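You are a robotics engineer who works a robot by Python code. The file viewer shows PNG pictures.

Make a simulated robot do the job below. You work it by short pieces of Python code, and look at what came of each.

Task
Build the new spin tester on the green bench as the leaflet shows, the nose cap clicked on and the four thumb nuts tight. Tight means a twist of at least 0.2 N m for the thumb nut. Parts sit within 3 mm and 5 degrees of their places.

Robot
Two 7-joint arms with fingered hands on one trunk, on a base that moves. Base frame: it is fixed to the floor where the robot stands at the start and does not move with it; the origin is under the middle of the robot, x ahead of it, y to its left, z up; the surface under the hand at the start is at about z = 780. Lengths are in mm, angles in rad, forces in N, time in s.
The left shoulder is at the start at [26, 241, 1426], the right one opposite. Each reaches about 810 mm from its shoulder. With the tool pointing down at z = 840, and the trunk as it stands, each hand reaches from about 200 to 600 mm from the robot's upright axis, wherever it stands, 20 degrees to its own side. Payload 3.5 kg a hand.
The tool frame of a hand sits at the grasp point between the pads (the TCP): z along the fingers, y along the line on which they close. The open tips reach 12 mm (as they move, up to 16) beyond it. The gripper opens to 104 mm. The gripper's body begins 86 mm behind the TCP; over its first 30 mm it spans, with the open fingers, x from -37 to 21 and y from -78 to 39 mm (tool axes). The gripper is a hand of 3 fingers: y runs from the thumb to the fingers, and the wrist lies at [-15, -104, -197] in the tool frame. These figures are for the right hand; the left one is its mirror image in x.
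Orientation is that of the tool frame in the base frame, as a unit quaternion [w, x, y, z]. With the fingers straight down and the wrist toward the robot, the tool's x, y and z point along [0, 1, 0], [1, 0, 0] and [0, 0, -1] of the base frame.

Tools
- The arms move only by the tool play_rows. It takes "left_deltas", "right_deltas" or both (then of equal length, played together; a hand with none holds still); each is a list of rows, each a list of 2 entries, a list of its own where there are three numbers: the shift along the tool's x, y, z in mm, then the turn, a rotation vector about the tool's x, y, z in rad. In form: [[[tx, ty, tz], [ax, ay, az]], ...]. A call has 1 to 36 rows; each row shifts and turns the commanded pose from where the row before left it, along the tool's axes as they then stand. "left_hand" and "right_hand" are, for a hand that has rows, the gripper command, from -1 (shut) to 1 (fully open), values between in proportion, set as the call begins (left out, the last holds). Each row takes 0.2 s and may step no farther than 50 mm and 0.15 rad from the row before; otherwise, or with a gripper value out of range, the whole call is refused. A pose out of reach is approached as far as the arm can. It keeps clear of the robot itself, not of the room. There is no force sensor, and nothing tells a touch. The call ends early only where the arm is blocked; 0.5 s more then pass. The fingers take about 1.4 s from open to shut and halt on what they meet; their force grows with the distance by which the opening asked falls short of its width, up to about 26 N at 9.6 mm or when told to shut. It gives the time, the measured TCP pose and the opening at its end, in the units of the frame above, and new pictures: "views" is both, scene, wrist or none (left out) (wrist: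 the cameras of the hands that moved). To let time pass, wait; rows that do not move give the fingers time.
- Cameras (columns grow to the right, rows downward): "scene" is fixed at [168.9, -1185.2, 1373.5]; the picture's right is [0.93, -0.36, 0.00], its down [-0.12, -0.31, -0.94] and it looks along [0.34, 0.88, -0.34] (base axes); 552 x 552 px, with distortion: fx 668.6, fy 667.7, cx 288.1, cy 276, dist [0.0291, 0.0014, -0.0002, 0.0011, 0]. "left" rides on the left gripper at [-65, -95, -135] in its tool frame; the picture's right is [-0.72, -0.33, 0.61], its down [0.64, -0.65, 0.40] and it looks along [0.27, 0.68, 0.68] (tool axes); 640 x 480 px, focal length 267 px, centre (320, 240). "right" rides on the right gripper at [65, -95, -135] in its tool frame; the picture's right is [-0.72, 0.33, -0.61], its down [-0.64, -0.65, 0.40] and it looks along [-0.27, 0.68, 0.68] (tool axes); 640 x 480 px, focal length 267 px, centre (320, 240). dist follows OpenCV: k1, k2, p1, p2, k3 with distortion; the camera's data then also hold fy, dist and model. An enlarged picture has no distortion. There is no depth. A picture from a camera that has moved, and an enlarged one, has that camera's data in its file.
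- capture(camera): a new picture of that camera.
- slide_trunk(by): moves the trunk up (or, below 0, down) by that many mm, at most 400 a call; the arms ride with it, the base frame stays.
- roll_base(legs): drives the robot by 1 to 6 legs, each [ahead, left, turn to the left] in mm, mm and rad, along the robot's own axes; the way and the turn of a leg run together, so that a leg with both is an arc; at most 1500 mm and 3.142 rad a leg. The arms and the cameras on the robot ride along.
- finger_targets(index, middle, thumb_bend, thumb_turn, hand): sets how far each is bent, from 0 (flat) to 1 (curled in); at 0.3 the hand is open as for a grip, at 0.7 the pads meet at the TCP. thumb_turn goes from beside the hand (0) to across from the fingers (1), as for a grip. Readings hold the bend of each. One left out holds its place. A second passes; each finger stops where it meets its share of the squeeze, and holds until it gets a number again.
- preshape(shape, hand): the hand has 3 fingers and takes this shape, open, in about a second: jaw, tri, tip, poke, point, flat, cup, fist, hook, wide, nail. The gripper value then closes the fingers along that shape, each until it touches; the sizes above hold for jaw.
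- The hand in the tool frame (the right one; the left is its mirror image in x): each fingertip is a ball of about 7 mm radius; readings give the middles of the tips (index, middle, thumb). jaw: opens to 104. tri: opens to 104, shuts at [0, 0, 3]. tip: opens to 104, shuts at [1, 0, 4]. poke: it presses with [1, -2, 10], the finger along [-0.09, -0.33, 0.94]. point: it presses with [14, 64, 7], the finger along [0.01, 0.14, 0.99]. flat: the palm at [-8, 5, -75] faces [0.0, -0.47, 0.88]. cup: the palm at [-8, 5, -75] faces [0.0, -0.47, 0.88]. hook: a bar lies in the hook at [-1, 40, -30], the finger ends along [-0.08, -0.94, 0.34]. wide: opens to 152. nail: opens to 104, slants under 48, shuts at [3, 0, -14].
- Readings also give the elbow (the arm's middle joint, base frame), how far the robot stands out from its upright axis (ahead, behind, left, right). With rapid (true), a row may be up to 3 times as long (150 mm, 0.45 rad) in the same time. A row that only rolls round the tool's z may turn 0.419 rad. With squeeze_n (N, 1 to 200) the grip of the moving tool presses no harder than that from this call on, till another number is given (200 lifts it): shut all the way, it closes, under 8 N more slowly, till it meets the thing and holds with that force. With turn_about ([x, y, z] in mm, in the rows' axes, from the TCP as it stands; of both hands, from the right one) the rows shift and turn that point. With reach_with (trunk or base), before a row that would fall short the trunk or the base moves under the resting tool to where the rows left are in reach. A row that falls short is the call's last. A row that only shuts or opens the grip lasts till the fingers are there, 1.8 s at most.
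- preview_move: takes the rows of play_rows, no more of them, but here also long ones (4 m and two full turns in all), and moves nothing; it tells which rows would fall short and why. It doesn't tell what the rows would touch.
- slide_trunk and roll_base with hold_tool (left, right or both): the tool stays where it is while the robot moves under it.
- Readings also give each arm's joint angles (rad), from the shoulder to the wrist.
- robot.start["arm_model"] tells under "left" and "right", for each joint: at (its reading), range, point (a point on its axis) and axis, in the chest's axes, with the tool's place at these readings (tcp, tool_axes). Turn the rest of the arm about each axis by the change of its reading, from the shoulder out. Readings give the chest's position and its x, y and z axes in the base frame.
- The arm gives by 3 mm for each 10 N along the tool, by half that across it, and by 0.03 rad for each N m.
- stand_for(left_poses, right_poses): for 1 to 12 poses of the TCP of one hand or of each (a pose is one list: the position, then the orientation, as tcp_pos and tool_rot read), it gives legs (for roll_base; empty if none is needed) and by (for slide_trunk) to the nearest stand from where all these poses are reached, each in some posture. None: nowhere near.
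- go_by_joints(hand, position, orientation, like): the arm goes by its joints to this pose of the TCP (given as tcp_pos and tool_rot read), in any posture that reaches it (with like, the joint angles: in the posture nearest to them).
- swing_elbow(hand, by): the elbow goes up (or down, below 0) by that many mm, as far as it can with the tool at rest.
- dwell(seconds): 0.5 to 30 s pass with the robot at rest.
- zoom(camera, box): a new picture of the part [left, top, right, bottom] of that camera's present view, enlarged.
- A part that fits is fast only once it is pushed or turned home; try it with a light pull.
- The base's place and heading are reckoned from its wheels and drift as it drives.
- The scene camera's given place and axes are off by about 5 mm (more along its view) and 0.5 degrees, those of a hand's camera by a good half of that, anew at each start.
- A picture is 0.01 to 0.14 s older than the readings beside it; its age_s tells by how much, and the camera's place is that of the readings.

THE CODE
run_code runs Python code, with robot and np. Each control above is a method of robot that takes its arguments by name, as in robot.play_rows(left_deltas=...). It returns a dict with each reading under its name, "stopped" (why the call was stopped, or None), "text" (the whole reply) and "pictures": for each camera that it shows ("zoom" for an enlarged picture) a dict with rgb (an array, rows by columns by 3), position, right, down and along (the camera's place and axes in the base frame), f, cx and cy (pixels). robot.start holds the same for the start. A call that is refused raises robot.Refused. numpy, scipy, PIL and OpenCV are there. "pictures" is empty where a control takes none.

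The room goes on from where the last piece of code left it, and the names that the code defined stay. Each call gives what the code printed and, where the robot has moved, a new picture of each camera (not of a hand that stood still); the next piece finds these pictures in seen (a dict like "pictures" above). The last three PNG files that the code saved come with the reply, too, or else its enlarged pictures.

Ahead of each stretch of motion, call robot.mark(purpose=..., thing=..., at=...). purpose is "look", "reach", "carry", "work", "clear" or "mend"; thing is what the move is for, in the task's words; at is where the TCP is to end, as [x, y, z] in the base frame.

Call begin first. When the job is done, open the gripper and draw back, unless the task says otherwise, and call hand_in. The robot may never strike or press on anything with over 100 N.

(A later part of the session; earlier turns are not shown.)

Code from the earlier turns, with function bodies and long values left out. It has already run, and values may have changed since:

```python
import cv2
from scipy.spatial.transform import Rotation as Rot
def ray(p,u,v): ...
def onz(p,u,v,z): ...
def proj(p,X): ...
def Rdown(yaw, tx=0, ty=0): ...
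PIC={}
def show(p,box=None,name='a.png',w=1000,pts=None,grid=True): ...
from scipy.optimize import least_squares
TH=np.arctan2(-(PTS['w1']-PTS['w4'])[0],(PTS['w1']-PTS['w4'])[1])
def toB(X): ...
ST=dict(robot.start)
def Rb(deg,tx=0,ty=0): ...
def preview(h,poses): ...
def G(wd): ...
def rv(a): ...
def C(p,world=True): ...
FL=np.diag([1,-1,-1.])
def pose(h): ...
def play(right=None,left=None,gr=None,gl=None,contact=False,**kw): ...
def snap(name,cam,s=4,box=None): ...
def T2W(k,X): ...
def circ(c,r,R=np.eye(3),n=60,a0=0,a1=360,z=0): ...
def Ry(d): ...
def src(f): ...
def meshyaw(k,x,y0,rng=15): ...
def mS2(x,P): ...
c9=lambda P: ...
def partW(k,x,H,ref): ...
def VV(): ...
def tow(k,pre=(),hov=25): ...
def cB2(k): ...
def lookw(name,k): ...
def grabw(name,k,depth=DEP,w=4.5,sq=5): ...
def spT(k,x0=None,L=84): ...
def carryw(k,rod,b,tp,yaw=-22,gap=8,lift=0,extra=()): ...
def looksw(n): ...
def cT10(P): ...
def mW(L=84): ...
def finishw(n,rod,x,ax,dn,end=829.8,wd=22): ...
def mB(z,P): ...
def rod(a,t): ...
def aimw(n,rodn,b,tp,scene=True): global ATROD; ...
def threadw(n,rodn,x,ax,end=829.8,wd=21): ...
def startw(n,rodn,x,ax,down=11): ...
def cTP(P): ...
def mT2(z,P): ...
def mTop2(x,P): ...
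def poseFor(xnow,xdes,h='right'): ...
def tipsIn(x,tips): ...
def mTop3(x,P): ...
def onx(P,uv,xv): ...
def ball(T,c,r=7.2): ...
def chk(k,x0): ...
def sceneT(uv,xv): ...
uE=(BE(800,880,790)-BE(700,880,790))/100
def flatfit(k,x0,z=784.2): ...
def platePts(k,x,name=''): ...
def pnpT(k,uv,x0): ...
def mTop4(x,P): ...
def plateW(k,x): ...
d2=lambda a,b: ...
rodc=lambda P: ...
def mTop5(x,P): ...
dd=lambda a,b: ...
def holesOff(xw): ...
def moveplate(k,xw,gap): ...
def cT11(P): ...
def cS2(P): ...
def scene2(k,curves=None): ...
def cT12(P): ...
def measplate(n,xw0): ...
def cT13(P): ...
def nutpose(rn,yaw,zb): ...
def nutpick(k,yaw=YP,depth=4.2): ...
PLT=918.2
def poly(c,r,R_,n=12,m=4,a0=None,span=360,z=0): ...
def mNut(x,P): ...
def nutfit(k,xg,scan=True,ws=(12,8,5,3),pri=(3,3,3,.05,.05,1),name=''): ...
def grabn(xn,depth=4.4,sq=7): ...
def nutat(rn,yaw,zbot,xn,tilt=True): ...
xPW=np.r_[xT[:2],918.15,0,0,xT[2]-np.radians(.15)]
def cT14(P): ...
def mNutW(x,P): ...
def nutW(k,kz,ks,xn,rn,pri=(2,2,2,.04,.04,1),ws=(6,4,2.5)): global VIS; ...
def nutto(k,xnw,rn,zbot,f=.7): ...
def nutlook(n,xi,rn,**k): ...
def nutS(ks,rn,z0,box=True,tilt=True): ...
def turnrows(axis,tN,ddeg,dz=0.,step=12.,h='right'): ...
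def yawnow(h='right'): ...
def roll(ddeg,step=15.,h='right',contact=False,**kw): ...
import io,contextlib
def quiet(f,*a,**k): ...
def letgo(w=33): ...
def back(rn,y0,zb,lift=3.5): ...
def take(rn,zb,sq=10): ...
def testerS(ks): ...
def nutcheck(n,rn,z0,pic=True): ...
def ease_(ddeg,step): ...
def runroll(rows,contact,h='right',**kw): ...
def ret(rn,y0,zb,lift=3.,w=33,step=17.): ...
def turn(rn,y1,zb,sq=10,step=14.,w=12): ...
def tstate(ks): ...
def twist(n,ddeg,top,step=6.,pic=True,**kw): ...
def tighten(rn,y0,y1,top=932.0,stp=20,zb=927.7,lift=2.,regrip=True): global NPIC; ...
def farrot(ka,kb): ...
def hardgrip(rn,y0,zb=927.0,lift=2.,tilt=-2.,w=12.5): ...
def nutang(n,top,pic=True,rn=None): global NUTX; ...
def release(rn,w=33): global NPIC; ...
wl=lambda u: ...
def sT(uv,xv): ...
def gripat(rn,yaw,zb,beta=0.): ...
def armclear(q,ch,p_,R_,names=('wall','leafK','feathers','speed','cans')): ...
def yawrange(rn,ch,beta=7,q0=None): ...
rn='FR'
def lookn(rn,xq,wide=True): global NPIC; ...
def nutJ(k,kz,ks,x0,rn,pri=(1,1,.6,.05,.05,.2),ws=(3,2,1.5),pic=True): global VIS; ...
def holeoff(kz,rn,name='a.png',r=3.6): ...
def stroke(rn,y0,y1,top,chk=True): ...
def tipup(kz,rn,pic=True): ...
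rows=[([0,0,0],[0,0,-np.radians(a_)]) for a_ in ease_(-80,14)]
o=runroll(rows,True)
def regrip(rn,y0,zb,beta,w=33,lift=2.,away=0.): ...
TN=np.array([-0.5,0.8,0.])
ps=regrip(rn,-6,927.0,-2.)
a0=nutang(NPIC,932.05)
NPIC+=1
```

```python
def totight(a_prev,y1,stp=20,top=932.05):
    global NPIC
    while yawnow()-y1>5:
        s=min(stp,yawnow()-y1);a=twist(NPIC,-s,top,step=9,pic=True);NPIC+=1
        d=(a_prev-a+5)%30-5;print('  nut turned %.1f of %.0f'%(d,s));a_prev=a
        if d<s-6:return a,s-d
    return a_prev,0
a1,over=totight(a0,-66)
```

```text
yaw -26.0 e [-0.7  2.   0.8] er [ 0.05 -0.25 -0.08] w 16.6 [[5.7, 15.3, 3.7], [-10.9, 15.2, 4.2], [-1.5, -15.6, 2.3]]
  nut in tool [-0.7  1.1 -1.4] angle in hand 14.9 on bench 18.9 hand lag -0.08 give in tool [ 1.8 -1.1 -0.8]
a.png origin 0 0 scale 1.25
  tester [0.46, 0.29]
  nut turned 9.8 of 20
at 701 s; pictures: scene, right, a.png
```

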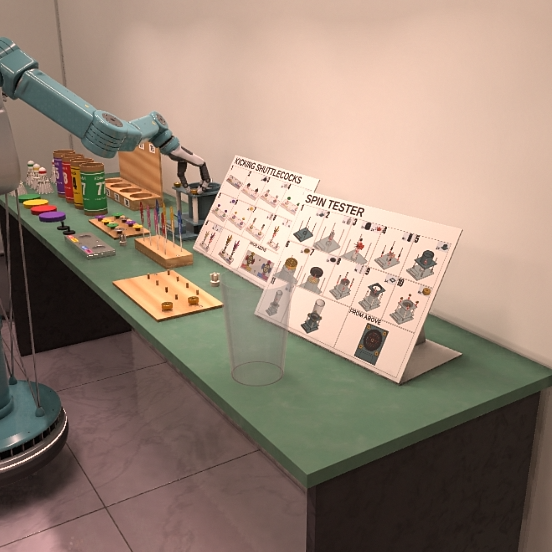

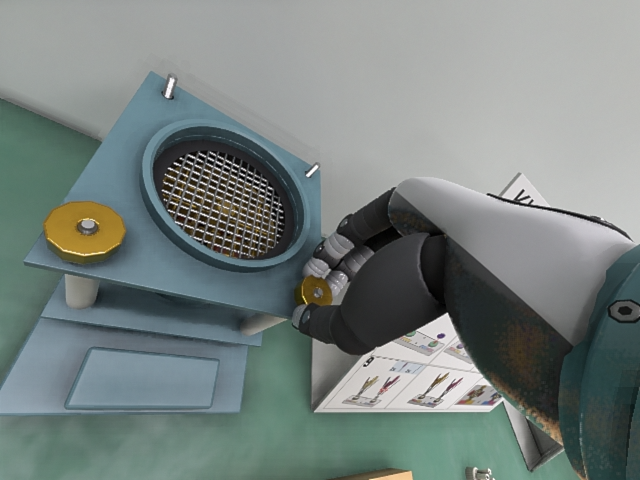

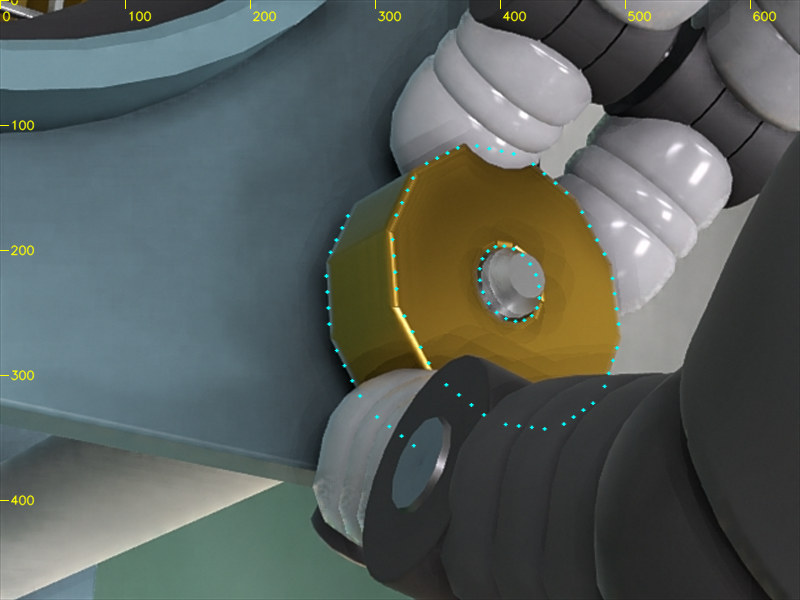

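```python
snap('L0','right')
a2=twist(NPIC,-9,932.05);NPIC+=1;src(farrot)
```

```text
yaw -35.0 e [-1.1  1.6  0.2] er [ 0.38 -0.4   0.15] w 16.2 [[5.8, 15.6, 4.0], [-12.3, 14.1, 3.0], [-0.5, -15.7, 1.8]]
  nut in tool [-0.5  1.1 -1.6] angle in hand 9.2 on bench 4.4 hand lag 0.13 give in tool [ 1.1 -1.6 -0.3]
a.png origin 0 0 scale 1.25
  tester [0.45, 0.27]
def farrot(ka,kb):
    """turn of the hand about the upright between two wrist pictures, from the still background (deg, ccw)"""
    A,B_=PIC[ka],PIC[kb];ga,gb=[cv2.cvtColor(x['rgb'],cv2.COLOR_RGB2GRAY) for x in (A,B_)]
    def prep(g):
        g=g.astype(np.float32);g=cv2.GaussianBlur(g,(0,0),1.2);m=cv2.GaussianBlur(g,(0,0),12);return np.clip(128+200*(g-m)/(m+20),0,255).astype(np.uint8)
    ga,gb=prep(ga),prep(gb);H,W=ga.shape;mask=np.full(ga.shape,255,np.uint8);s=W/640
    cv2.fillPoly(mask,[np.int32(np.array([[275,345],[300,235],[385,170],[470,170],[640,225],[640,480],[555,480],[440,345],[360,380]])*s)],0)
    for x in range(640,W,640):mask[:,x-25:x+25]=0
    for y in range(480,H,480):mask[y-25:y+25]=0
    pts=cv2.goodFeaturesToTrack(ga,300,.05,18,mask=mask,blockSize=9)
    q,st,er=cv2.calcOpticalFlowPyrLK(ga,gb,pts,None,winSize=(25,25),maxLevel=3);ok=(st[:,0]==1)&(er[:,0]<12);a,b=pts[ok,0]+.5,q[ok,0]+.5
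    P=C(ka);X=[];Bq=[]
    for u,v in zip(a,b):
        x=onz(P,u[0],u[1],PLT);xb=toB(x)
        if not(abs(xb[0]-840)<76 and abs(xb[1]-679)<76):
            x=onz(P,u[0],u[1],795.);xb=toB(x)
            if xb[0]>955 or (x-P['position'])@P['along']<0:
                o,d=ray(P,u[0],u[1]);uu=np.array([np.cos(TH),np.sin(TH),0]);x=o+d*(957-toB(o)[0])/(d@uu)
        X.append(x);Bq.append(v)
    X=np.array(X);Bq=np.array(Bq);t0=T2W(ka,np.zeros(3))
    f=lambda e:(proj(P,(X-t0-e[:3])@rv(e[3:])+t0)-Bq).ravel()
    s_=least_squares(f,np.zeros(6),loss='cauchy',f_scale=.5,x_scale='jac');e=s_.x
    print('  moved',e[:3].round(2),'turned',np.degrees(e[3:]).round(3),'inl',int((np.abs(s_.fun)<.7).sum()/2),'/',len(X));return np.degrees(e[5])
at 702 s; pictures: scene, right, a.png
```

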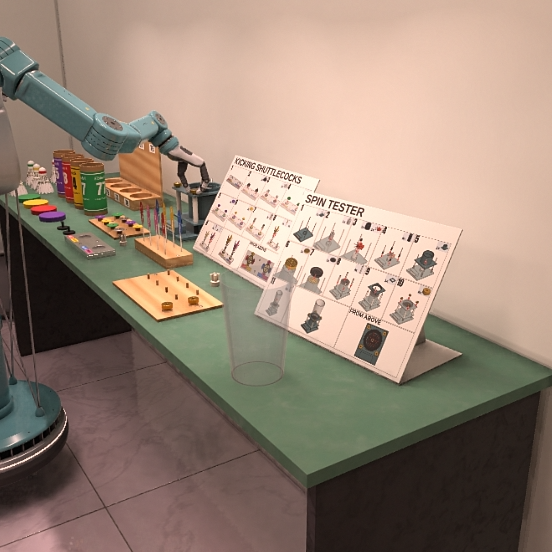

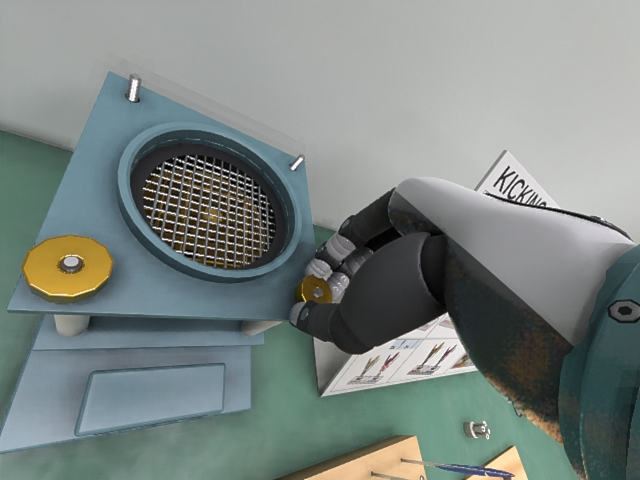

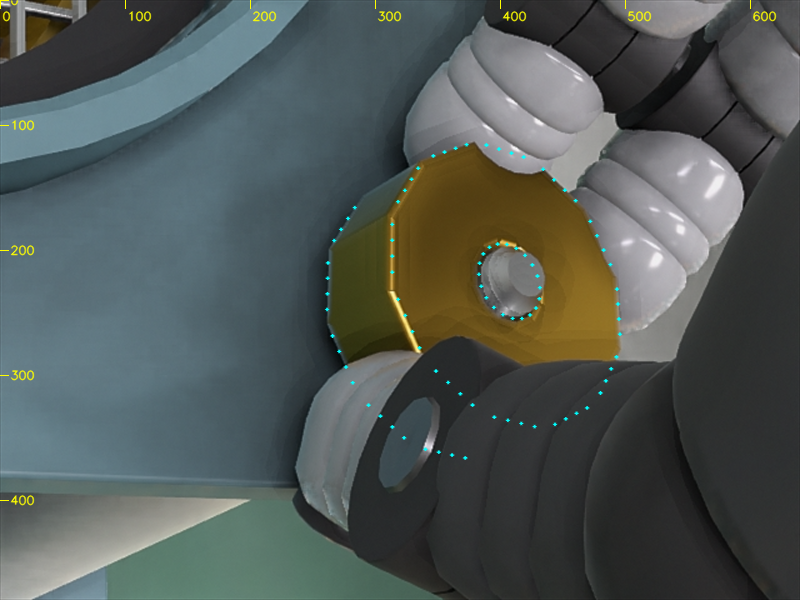

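```python
a3,over=totight(a2,-80,stp=15)
```

```text
yaw -50.0 e [-0.9  1.  -0.7] er [ 0.14 -0.2   0.18] w 16.3 [[7.1, 16.1, 2.9], [-12.3, 14.1, 3.0], [-1.9, -15.9, 2.3]]
  nut in tool [-0.7  1.1 -2.1] angle in hand 17.3 on bench 27.6 hand lag 0.17 give in tool [ 0.2 -1.4  0.7]
a.png origin 0 0 scale 1.25
  tester [0.5, 0.22]
  nut turned 6.8 of 15
at 703 s; pictures: scene, right, a.png
```

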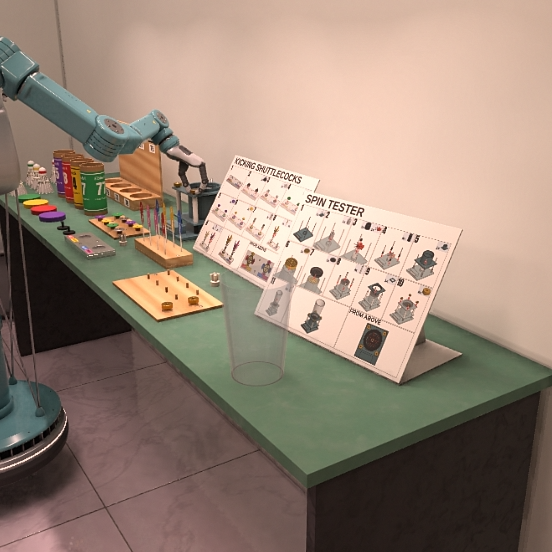

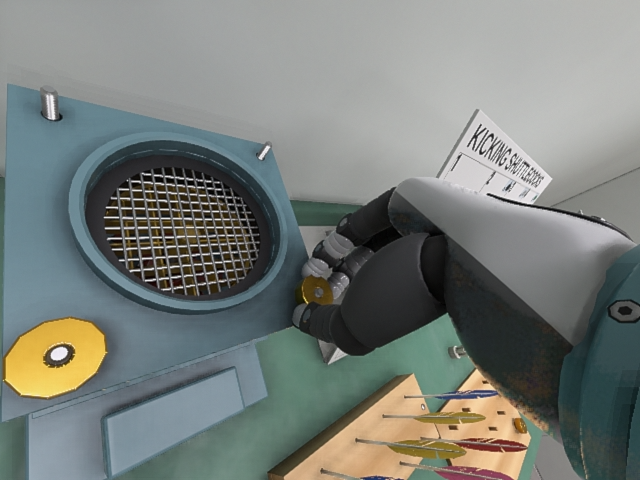

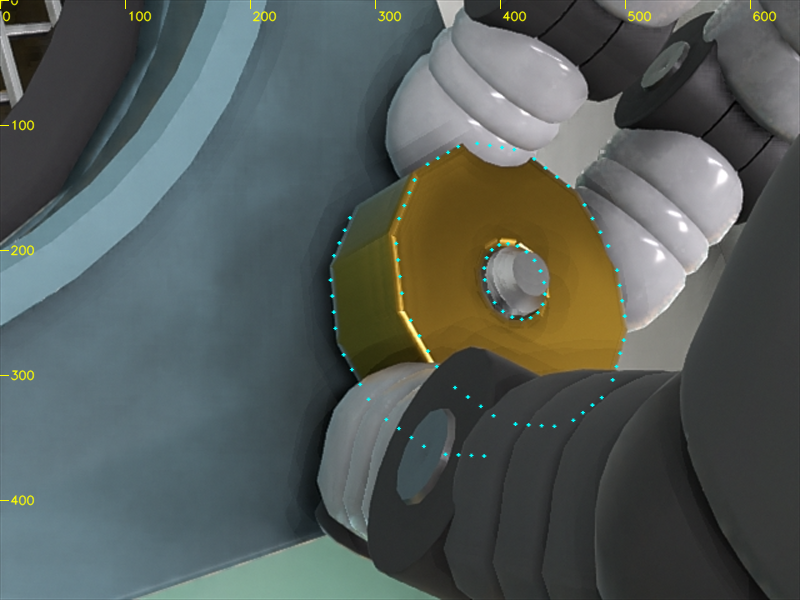

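```python
a4=twist(NPIC,-10,932.05);NPIC+=1
```

```text
yaw -60.0 e [-0.6  0.7  0.2] er [ 0.11 -0.14  0.13] w 16.0 [[7.1, 16.1, 2.9], [-12.3, 14.1, 3.0], [-0.5, -15.7, 2.3]]
  nut in tool [-0.7  1.3 -1.4] angle in hand 17.7 on bench 17.9 hand lag 0.13 give in tool [ 0.  -1.  -0.2]
a.png origin 0 0 scale 1.25
  tester [0.48, 0.21]
at 704 s; pictures: scene, right, a.png
```

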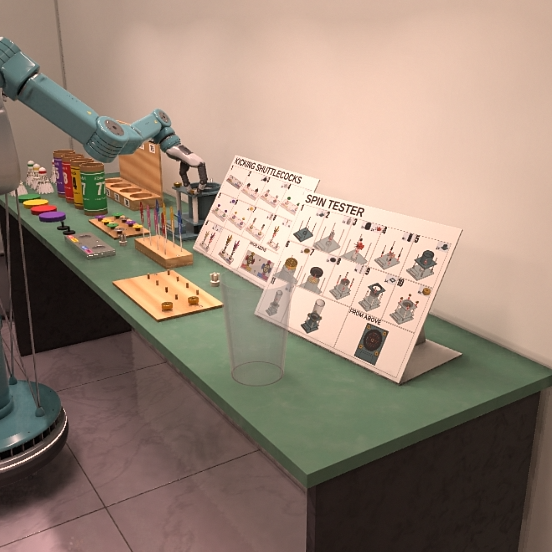

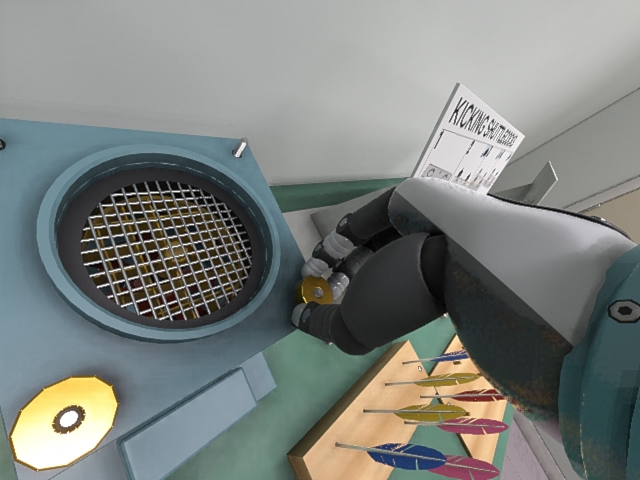

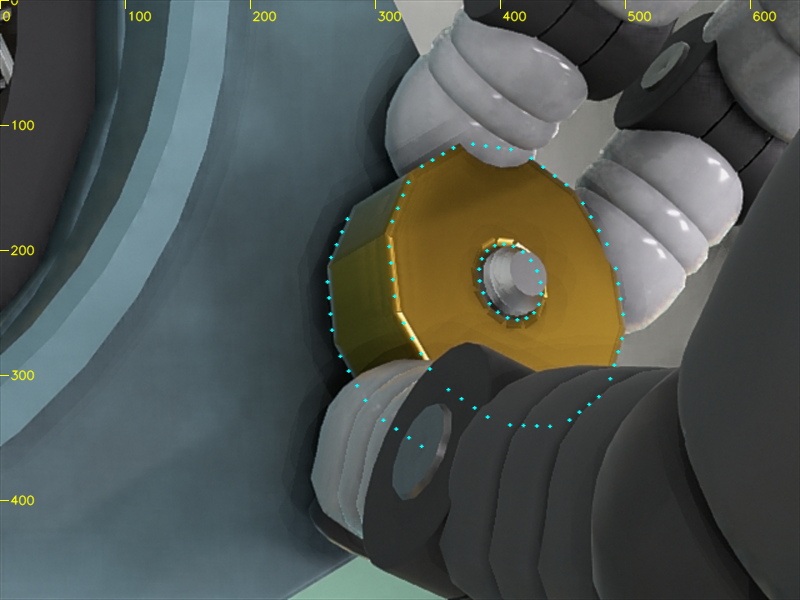

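```python
a5=twist(NPIC,-20,932.05,step=9);NPIC+=1;print((a4-a5+5)%30-5)
```

```text
yaw -80.0 e [ 0.1  0.4 -0.2] er [ 0.13 -0.19  0.25] w 16.0 [[6.7, 13.6, 3.4], [-12.3, 14.1, 3.0], [-0.5, -15.7, 2.3]]
  nut in tool [-0.8  1.4 -1.1] angle in hand 19.1 on bench 29.4 hand lag 0.25 give in tool [ 0.2 -0.4  0.2]
a.png origin 0 0 scale 1.25
  tester [0.48, 0.25]
18.487231786940164
at 705 s; pictures: scene, right, a.png
```

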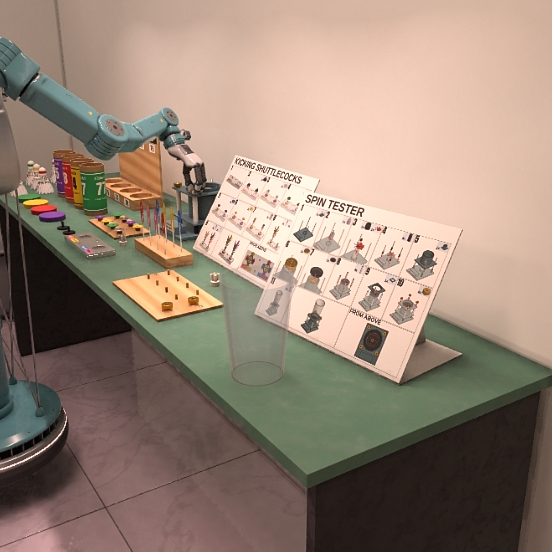

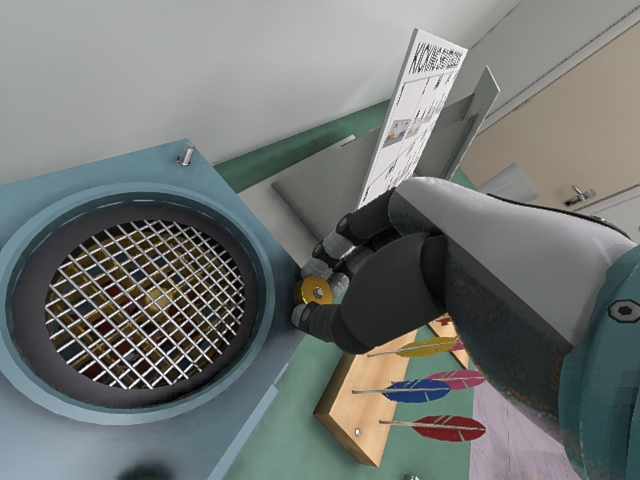

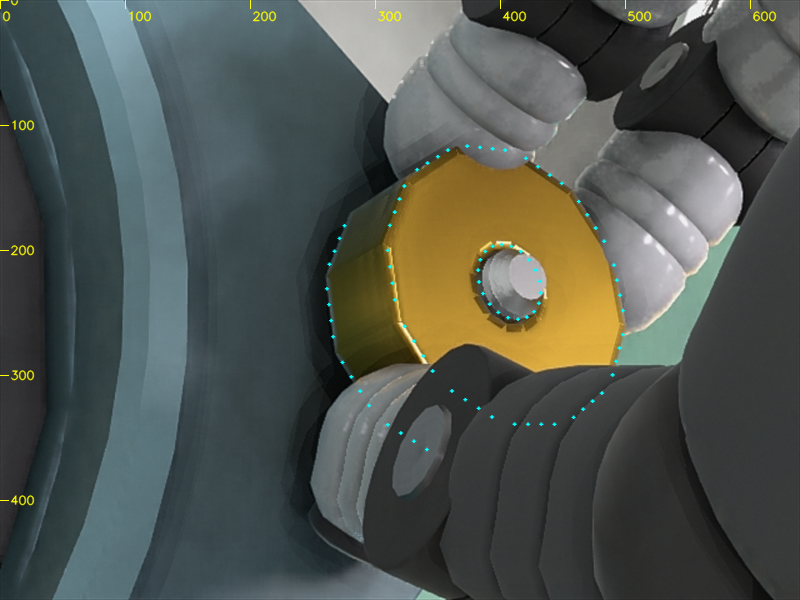

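```python
release(rn)
ps=regrip(rn,-6,927.0,-2.)[1:]
play(right=ps)
runroll([([0,0,0],[0,0,0])],True,right_hand=-1.,squeeze_n=200);print(ST['right_width'],ST['right_fingertips'])
a0=nutang(NPIC,932.05,False);NPIC+=1
a1=twist(NPIC,-20,932.05,step=9);NPIC+=1;print((a0-a1+5)%30-5)
```

```text
[-0.75 -0.14  1.11] [-0.04  0.16 -0.07]
  moved [-0.64 -1.13  0.7 ] turned [-0.1   0.03 -0.12] inl 246 / 300
twist about 0.07 N m
  nut in tool [ 0.2  0.5 -0.4] angle in hand 20.6 on bench 0.9 hand lag 0.18 give in tool [-0.5 -0.5 -0.9]
a.png origin 0 0 scale 1.25
right meas-cmd [-1.2  1.   0.3] [ 0.03 -0.05 -0.13]
right t 708.6 tcp [629.98 753.14 930.47] benchW [778.8 620.1 930.5] yaw/tilt [-6.11 -2.04  0.02] w 33.6 q [0.393, 1.049, -0.525, 1.682, 0.492, -1.087, 1.031] elbowB [ 454.  431. 1160.] tips [[6.1, 24.4, 4.3], [-11.3, 23.8, 3.4], [0.0, -23.9, 3.1]]
17.5 [[6.0, 15.2, 4.2], [-11.2, 14.6, 4.3], [0.3, -17.2, 2.9]]
  nut in tool [-0.7  1.9  0.2] angle in hand 6.7 on bench 0.4 hand lag -0.22 give in tool [-0.7  0.9 -0.1]
 yaw -26.1 e [0.2 2.  0.4] er [ 0.36 -0.46  0.23] w 15.5 [[6.0, 14.3, 4.4], [-11.1, 17.1, 4.1], [-0.5, -15.0, 2.4]]
  nut in tool [-3.3  2.2 -0.6] angle in hand 25.7 on bench 29.8 hand lag 0.21 give in tool [ 2.  -0.2 -0.4]
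a.png origin 0 0 scale 1.25
  tester [0.49, 0.24]
0.6099268340454387
at 711 s; pictures: scene, right, a.png
```

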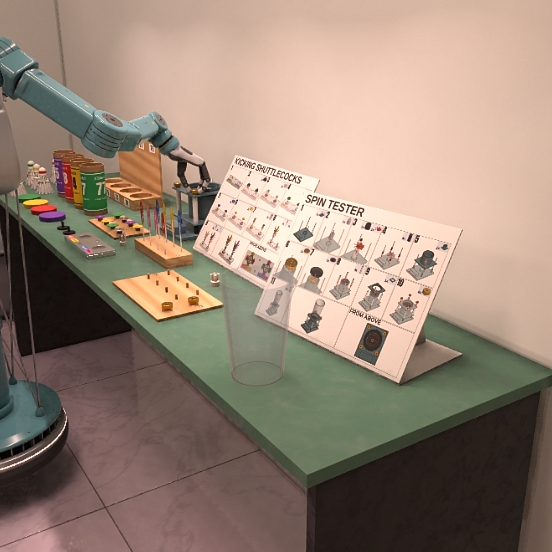

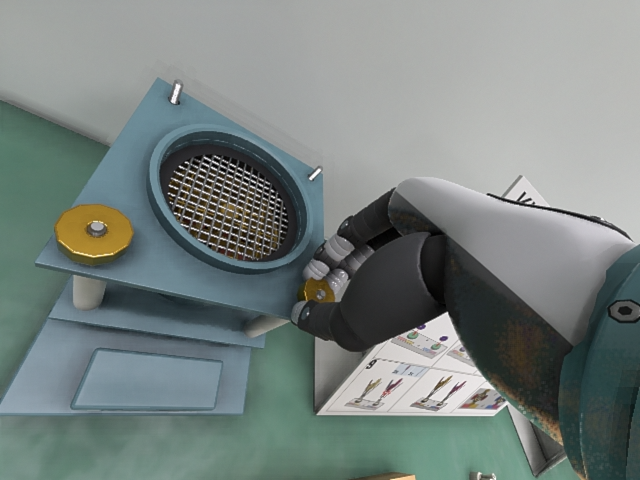

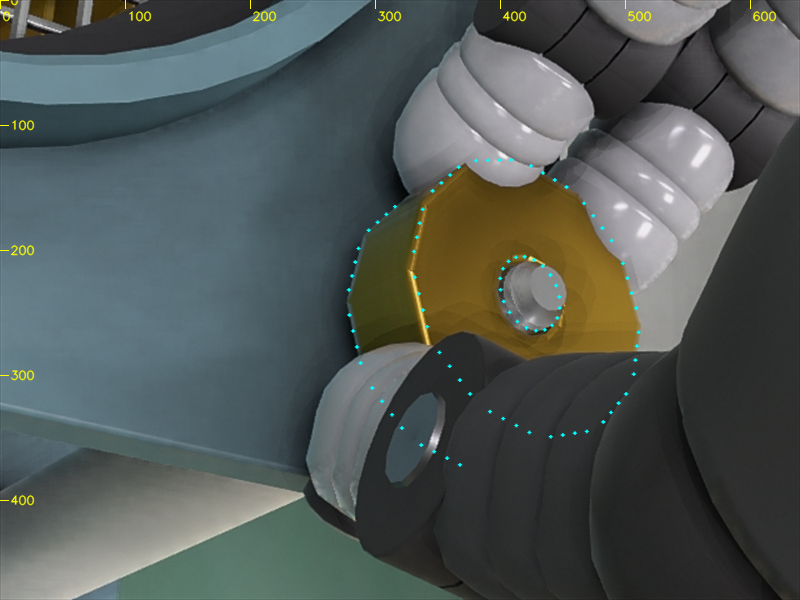

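```python
o=runroll([([-1.1,0,0],[0,0,np.radians(2)]),([-1.1,0,0],[0,0,np.radians(3)]),([0,0,0],[0,0,np.radians(2)])],True);print(yawnow(),o,ST['right_width'],ST['right_fingertips'])
a2=nutang(NPIC,932.05);NPIC+=1
```

```text
-33.12258881832196 (array([1.61, 4.46, 0.67]), array([ 0.48, -0.34,  0.54])) 15.1 [[6.0, 14.3, 4.4], [-12.1, 17.0, 4.1], [-0.8, -14.6, 2.1]]
  nut in tool [-3.   1.9 -1. ] angle in hand 24.2 on bench 21.6 hand lag 0.52 give in tool [ 4.8 -0.  -0.6]
a.png origin 0 0 scale 1.25
at 712 s; pictures: scene, right, a.png
```

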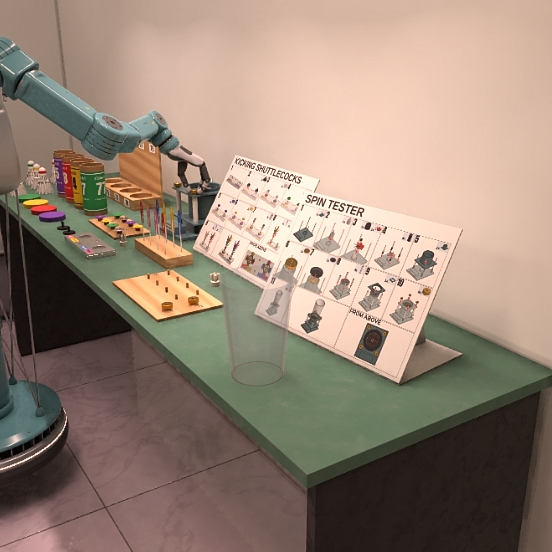

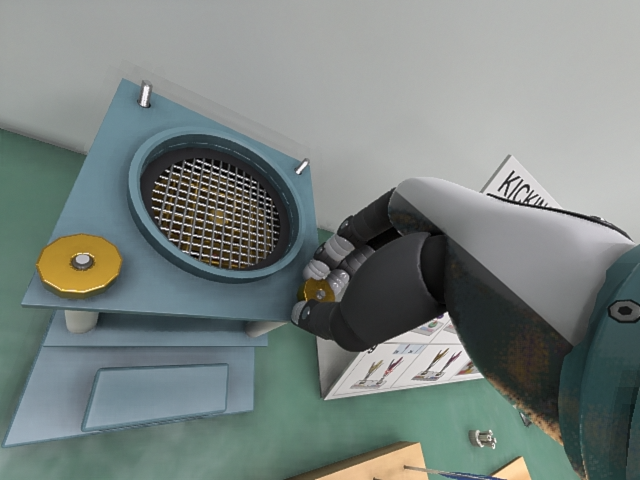

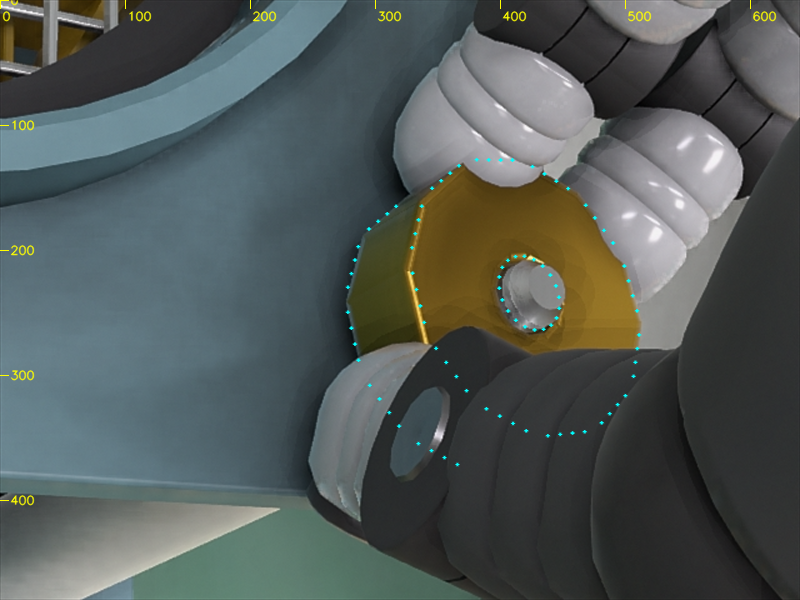

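```python
a3=twist(NPIC,-6,932.05,step=4);NPIC+=1;print((a2-a3+5)%30-5)
```

```text
yaw -39.1 e [1.9 4.3 0.4] er [ 0.32 -0.11  0.79] w 15.1 [[6.0, 14.3, 4.4], [-12.1, 17.0, 4.1], [-1.2, -15.0, 2.9]]
  nut in tool [-3.1  2.1 -1. ] angle in hand 27.0 on bench 18.7 hand lag 0.78 give in tool [ 4.7 -0.2 -0.4]
a.png origin 0 0 scale 1.25
  tester [0.48, 0.18]
2.8743659827791745
at 712 s; pictures: scene, right, a.png
```

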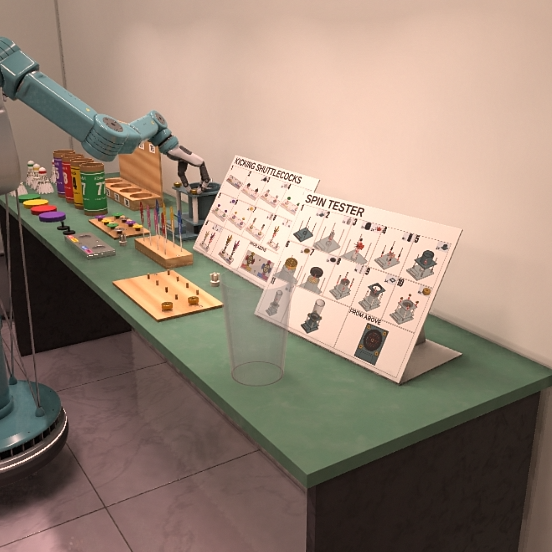

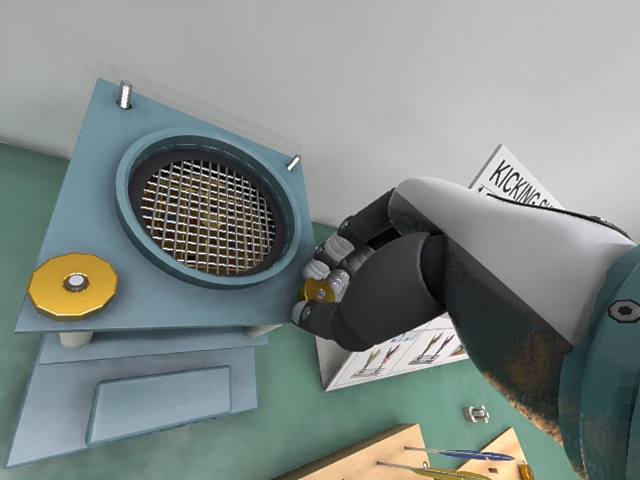

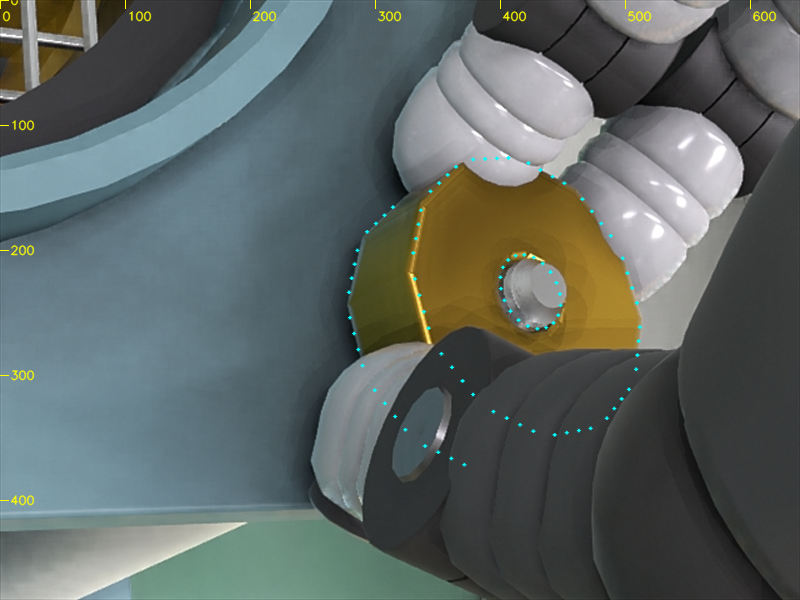

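```python
robot.mark(purpose='clear',thing='thumb nut',at=[float(v) for v in pose('right')[0]+[0,0,30]])
release(rn);print(ST['right_fingertips'],ST['right_width'])
```

```text
[-2.49 -5.83 -0.64] [-0.21 -0.11 -0.55]
  moved [-3.09  0.07 -0.31] turned [-0.35  0.06 -1.95] inl 49 / 62
twist about 1.13 N m
  nut in tool [ 3.2  1.4 -1.7] angle in hand 28.3 on bench 19.4 hand lag 0.24 give in tool [-1.6  0.2  0.2]
a.png origin 0 0 scale 1.25
[[6.0, 24.7, 3.4], [-10.5, 24.4, 3.6], [-1.1, -24.9, 3.2]] 33.9
at 714 s; pictures: scene, right, a.png
```

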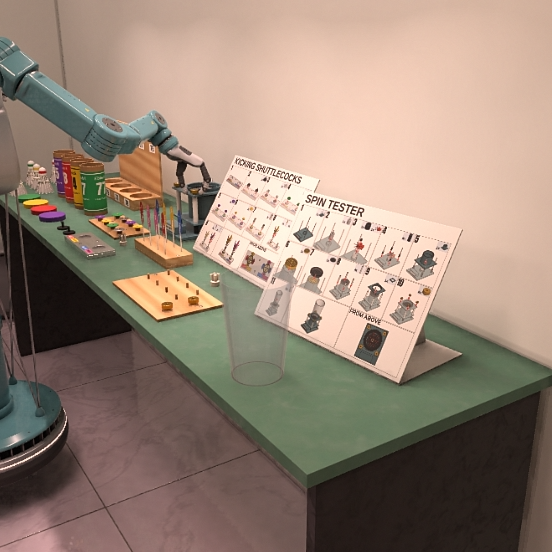

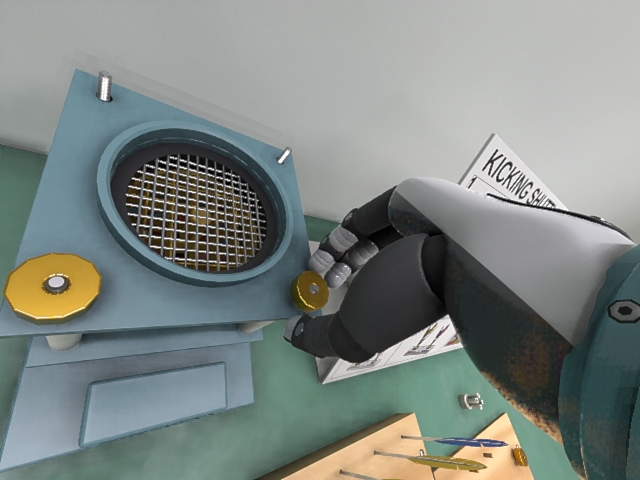

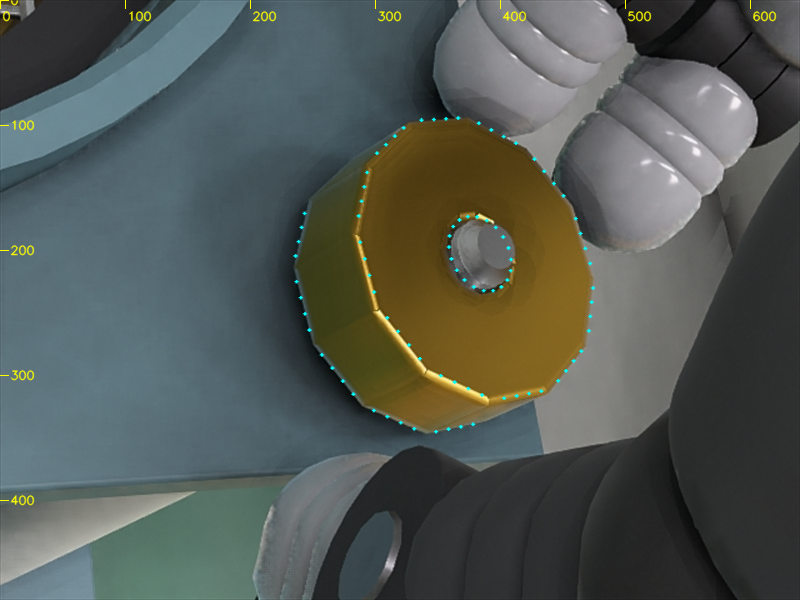

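```python
def farrot(ka,kb):
    A,B_=PIC[ka],PIC[kb];ga,gb=[cv2.cvtColor(x['rgb'],cv2.COLOR_RGB2GRAY) for x in (A,B_)]
    def prep(g):
        g=g.astype(np.float32);g=cv2.GaussianBlur(g,(0,0),1.2);m=cv2.GaussianBlur(g,(0,0),12);return np.clip(128+200*(g-m)/(m+20),0,255).astype(np.uint8)
    ga,gb=prep(ga),prep(gb);H,W=ga.shape;mask=np.full(ga.shape,255,np.uint8);s=W/640
    cv2.fillPoly(mask,[np.int32(np.array([[275,345],[300,235],[385,170],[470,170],[640,225],[640,480],[555,480],[440,345],[360,380]])*s)],0)
    for x in range(640,W,640):mask[:,x-25:x+25]=0
    for y in range(480,H,480):mask[y-25:y+25]=0
    P=C(ka);Pb=C(kb)
    cc=np.ravel(proj(P,xPW[:3]));cv2.fillPoly(mask,[np.int32(proj(P,circ(xPW[:3]+[0,0,5],50,np.eye(3),30)))],0)
    pts=cv2.goodFeaturesToTrack(ga,500,.02,14,mask=mask,blockSize=9);X=[]
    for u in pts[:,0]+.5:
        x=onz(P,u[0],u[1],PLT);xb=toB(x)
        if not(abs(xb[0]-840)<76 and abs(xb[1]-679)<76):
            x=onz(P,u[0],u[1],795.);xb=toB(x)
            if xb[0]>955 or (x-P['position'])@P['along']<0:
                o,d=ray(P,u[0],u[1]);uu=np.array([np.cos(TH),np.sin(TH),0]);x=o+d*(957-toB(o)[0])/(d@uu)
        X.append(x)
    X=np.array(X);q0=(proj(Pb,X)-.5).astype(np.float32)[:,None]
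    q,st,er=cv2.calcOpticalFlowPyrLK(ga,gb,pts,q0.copy(),winSize=(25,25),maxLevel=2,flags=cv2.OPTFLOW_USE_INITIAL_FLOW);ok=(st[:,0]==1)&(er[:,0]<14);X=X[ok];a=pts[ok,0]+.5;Bq=q[ok,0]+.5
    t0=T2W(ka,np.zeros(3));c0=P['position'];d0=np.linalg.norm(X-c0,axis=1);un=(X-c0)/d0[:,None]
    def f(e):
        # depth of each point is free within about 8 %
        g=lambda s_:proj(P,(c0+un*(d0*s_)[:,None]-t0-e[:3])@rv(e[3:])+t0)
        r=g(1.)-Bq;J=(g(1.08)-g(1.));k_=(r*J).sum(1)/((J*J).sum(1)+.3**2);return np.c_[r-J*k_[:,None],k_*.3].ravel()
    s_=least_squares(f,np.r_[Pb['position']-c0,0,0,0],loss='cauchy',f_scale=.5,x_scale='jac');e=s_.x
    print('  moved',e[:3].round(2),'turned',np.degrees(e[3:]).round(3),'inl',int((np.abs(s_.fun.reshape(-1,3)).max(1)<.7).sum()),'/',len(X));global FARE;FARE=e;return np.degrees(e[5])
farrot('L1','U1')
for n in range(228,238):
    kk='R%dz'%n
    if kk in PIC:
        P=PIC[kk];p_,R_=P['tcp'];Rc=np.stack([P['right'],P['down'],P['along']],1)
        if n==228:R00=None
        print(kk,'cmd yaw %.1f'%(-Rot.from_matrix(Rdown(TH).T@R_).as_euler('ZXY',degrees=True)[0]),'cam in cmd tool',(R_.T@(P['position']-p_)).round(2),'right',(R_.T@np.array(P['right'])).round(4))
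```

```text
moved [-3.11 -3.74  1.41] turned [-0.7  -0.18 -2.  ] inl 1 / 23
R228z cmd yaw 9.9 cam in cmd tool [  65.02  -95.04 -134.  ] right [-0.72  0.33 -0.61]
R229z cmd yaw 70.1 cam in cmd tool [  65.38  -95.13 -136.03] right [-0.72  0.32 -0.61]
R230z cmd yaw 60.1 cam in cmd tool [  66.15  -95.29 -135.77] right [-0.72  0.33 -0.61]
R231z cmd yaw 50.1 cam in cmd tool [  67.77  -94.87 -133.98] right [-0.72  0.33 -0.62]
R232z cmd yaw 50.1 cam in cmd tool [  64.51  -95.73 -135.25] right [-0.72  0.32 -0.62]
R233z cmd yaw 50.1 cam in cmd tool [  66.67  -95.69 -135.25] right [-0.72  0.32 -0.62]
R234z cmd yaw 41.0 cam in cmd tool [  65.01  -95.24 -135.61] right [-0.72  0.33 -0.61]
R235z cmd yaw 32.0 cam in cmd tool [  65.77  -96.79 -134.84] right [-0.72  0.33 -0.62]
R236z cmd yaw 23.0 cam in cmd tool [  64.87  -98.15 -134.27] right [-0.72  0.33 -0.61]
R237z cmd yaw 23.0 cam in cmd tool [  65.42  -96.16 -134.51] right [-0.72  0.33 -0.62]
at 714 s; pictures: none, as the robot has not moved
```

```python
def camT(kk):
    P=PIC[kk];p_,R_=P['tcp'];Rc=np.stack([P['right'],P['down'],P['along']],1);return R_.T@(P['position']-p_),R_.T@Rc
ref=[camT('R%dz'%n) for n in (196,198,199,238,239,240)]
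Rc0=Rot.from_matrix([r[1] for r in ref]).mean().as_matrix();tc0=np.array([65,-95,-135.])
for n in list(range(222,238))+list(range(250,NPIC)):
    kk='R%dz'%n
    if kk not in PIC:continue
    t,Rc=camT(kk);dR=Rc@Rc0.T;R_=PIC[kk]['tcp'][1]
    print(kk,'yaw %.0f'%(-Rot.from_matrix(Rdown(TH).T@R_).as_euler('ZXY',degrees=True)[0]),'give',(t-dR@tc0).round(1),'rot',np.degrees(Rot.from_matrix(dR).as_rotvec()).round(2))
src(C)
```

```text
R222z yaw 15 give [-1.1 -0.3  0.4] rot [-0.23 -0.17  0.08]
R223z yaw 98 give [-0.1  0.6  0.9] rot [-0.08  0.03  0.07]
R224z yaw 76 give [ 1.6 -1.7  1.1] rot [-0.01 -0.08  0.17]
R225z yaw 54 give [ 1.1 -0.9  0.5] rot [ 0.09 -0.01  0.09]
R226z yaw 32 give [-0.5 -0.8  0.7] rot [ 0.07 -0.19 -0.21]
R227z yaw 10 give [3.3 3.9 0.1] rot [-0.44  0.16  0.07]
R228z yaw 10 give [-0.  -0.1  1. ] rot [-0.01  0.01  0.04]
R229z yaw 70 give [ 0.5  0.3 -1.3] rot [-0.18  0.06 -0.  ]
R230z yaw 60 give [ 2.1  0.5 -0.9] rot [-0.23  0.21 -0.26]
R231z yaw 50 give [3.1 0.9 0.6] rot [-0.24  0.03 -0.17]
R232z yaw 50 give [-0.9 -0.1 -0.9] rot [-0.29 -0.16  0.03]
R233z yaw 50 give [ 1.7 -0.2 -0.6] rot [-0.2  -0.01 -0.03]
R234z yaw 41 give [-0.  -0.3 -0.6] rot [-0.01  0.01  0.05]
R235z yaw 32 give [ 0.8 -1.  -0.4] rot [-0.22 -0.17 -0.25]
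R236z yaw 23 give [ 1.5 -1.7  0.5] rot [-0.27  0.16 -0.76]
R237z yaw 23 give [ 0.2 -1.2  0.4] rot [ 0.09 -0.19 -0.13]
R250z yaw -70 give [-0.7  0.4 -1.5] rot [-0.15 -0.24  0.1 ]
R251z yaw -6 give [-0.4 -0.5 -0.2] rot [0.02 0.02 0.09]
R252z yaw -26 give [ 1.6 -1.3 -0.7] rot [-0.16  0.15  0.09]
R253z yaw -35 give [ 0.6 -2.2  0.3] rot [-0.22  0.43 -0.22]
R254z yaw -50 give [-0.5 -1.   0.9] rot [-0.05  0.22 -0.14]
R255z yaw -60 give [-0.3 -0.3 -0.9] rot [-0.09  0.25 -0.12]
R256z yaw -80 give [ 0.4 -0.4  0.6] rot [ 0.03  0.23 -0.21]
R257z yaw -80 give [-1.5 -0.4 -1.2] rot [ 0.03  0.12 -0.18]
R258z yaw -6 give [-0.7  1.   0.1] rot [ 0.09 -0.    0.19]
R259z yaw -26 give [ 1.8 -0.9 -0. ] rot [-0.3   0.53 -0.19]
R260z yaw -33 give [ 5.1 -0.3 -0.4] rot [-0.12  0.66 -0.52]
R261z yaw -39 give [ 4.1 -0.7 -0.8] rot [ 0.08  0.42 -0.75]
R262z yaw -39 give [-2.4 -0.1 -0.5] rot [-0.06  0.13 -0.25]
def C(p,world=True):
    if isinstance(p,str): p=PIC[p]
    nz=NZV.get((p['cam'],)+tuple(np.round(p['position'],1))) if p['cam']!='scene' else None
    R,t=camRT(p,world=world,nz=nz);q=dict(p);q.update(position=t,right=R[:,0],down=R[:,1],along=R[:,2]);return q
at 714 s; pictures: none, as the robot has not moved
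```

```python
robot.mark(purpose='work',thing='thumb nut',at=[float(v) for v in pose('right')[0]])
p,R=pose('right');quiet(play,right=[(p+R@[1.8,0,0.3],R)],contact=True)
TN=np.array([0.3,0.9,0.])
runroll([([0,0,0],[0,0,0])],True,right_hand=-1.,squeeze_n=200);print(ST['right_width'],ST['right_fingertips'])
a0=nutang(NPIC,932.05,False);NPIC+=1
a1=twist(NPIC,-18,932.05,step=7);NPIC+=1;print((a0-a1+5)%30-5)
```

```text
15.7 [[5.9, 19.3, 4.5], [-11.2, 10.9, 4.1], [-1.4, -14.9, 3.1]]
  nut in tool [ 1.3  2.1 -1.9] angle in hand 28.2 on bench 19.4 hand lag 0.35 give in tool [-1.1 -0.9  0.2]
 yaw -57.1 e [-2.5 -2.5  0.6] er [ 0.08 -0.05  0.26] w 11.5 [[6.2, 15.6, 3.3], [-11.0, 6.2, 2.3], [-2.1, -11.6, 2.1]]
  nut in tool [ 2.7  2.7 -1.4] angle in hand 15.1 on bench 18.2 hand lag 0.26 give in tool [-3.5  0.  -0.7]
a.png origin 0 0 scale 1.25
  tester [0.43, 0.19]
1.2233131469489393
at 717 s; pictures: scene, right, a.png
```

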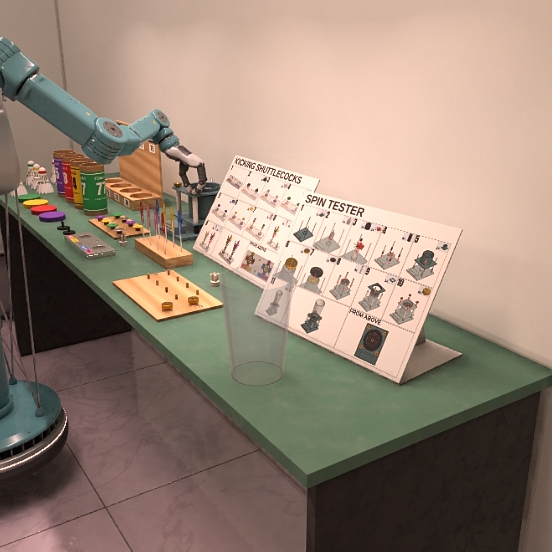

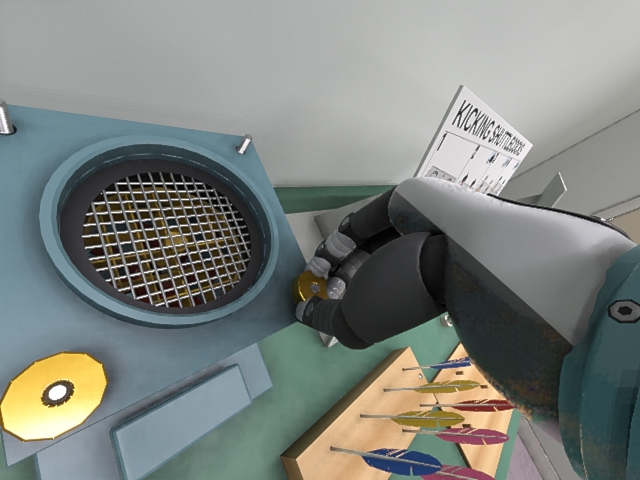

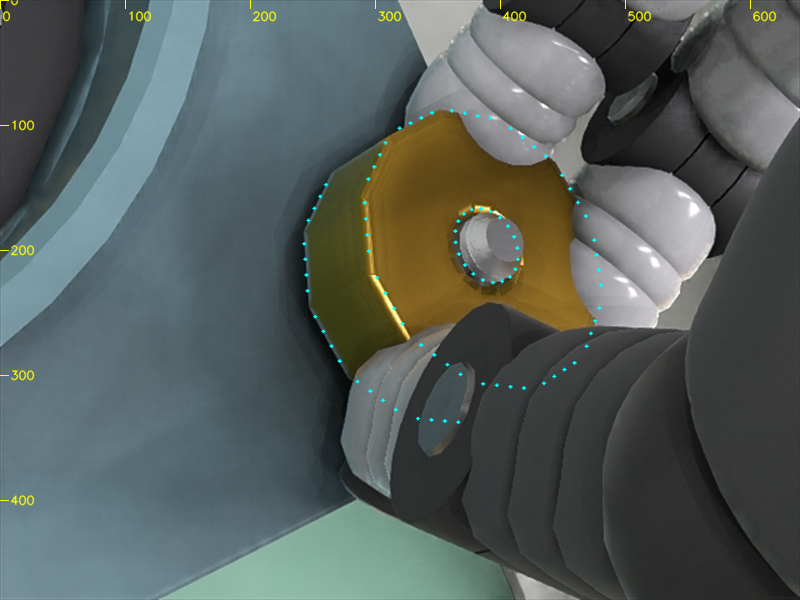

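```python
ims=[]
for n in (232,233,234,235,236,237,258,259,261):
    P=PIC['R%dz'%n];im=P['rgb'][40:400,180:600].copy();cv2.putText(im,str(n),(5,25),0,.8,(255,255,0),2);ims.append(im);print(n,P['tips'].tolist())
from PIL import Image
Image.fromarray(np.vstack([np.hstack(ims[i:i+3]) for i in (0,3,6)])).save('a.png')
def angof(kk,xt):
    xg=np.zeros(6);xg[:3]=FL.T@np.array(xt,float)
    with contextlib.redirect_stdout(io.StringIO()):x,cv_=nutfit(kk,xg,pri=(2,2,.4,.02,.02,1),ws=(20,12,8,5,3))
    y=-Rot.from_matrix(Rdown(TH).T@PIC[kk]['tcp'][1]).as_euler('ZXY',degrees=True)[0]
    print(kk,(FL@x[:3]).round(1),'bench %.1f'%((np.degrees(x[5])+y)%30))
for n in range(223,238):angof('R%dz'%n,[-1.5,1,-1.5])
```

```text
232 [[5.9, 24.3, 3.8], [-10.4, 22.8, 3.5], [0.2, -24.1, 3.2]]
233 [[6.3, 14.5, 3.2], [-11.5, 16.3, 3.6], [0.8, -16.7, 2.1]]
234 [[7.0, 13.5, 3.5], [-9.6, 16.1, 3.7], [-1.7, -16.3, 1.9]]
235 [[7.5, 14.9, 3.3], [-10.3, 16.0, 4.4], [-2.7, -15.1, 2.0]]
236 [[8.0, 13.0, 2.7], [-10.3, 16.0, 4.4], [-3.9, -15.3, 1.9]]
237 [[5.7, 22.7, 3.6], [-11.0, 24.3, 4.4], [0.3, -24.4, 3.1]]
258 [[6.0, 15.2, 4.2], [-11.2, 14.6, 4.3], [0.3, -17.2, 2.9]]
259 [[6.0, 14.3, 4.4], [-11.1, 17.1, 4.1], [-0.5, -15.0, 2.4]]
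261 [[6.0, 14.3, 4.4], [-12.1, 17.0, 4.1], [-1.2, -15.0, 2.9]]
R223z [-2.1  0.1 -1.5] bench 19.0
R224z [-2.2  0.7 -1.6] bench 29.0
R225z [-2.7  0.7 -1.8] bench 11.1
R226z [-2.6  0.7 -1.8] bench 19.9
R227z [-1.4  2.5 -0.7] bench 16.4
R228z [-2.7  0.4 -1.8] bench 13.1
R229z [-3.  -0.  -1.7] bench 12.3
R230z [-3.6 -0.2 -1.6] bench 12.2
R231z [-4.   2.4 -0.2] bench 27.8
R232z [-2.1  0.8 -1.7] bench 13.2
R233z [-1.1  1.1 -1.6] bench 12.7
R234z [-1.7  0.9 -1.4] bench 11.6
R235z [-1.9  0.9 -1.7] bench 12.6
R236z [-2.3  1.4 -2. ] bench 10.1
R237z [-0.5  1.3 -1.9] bench 12.0
at 717 s; pictures: a.png
```

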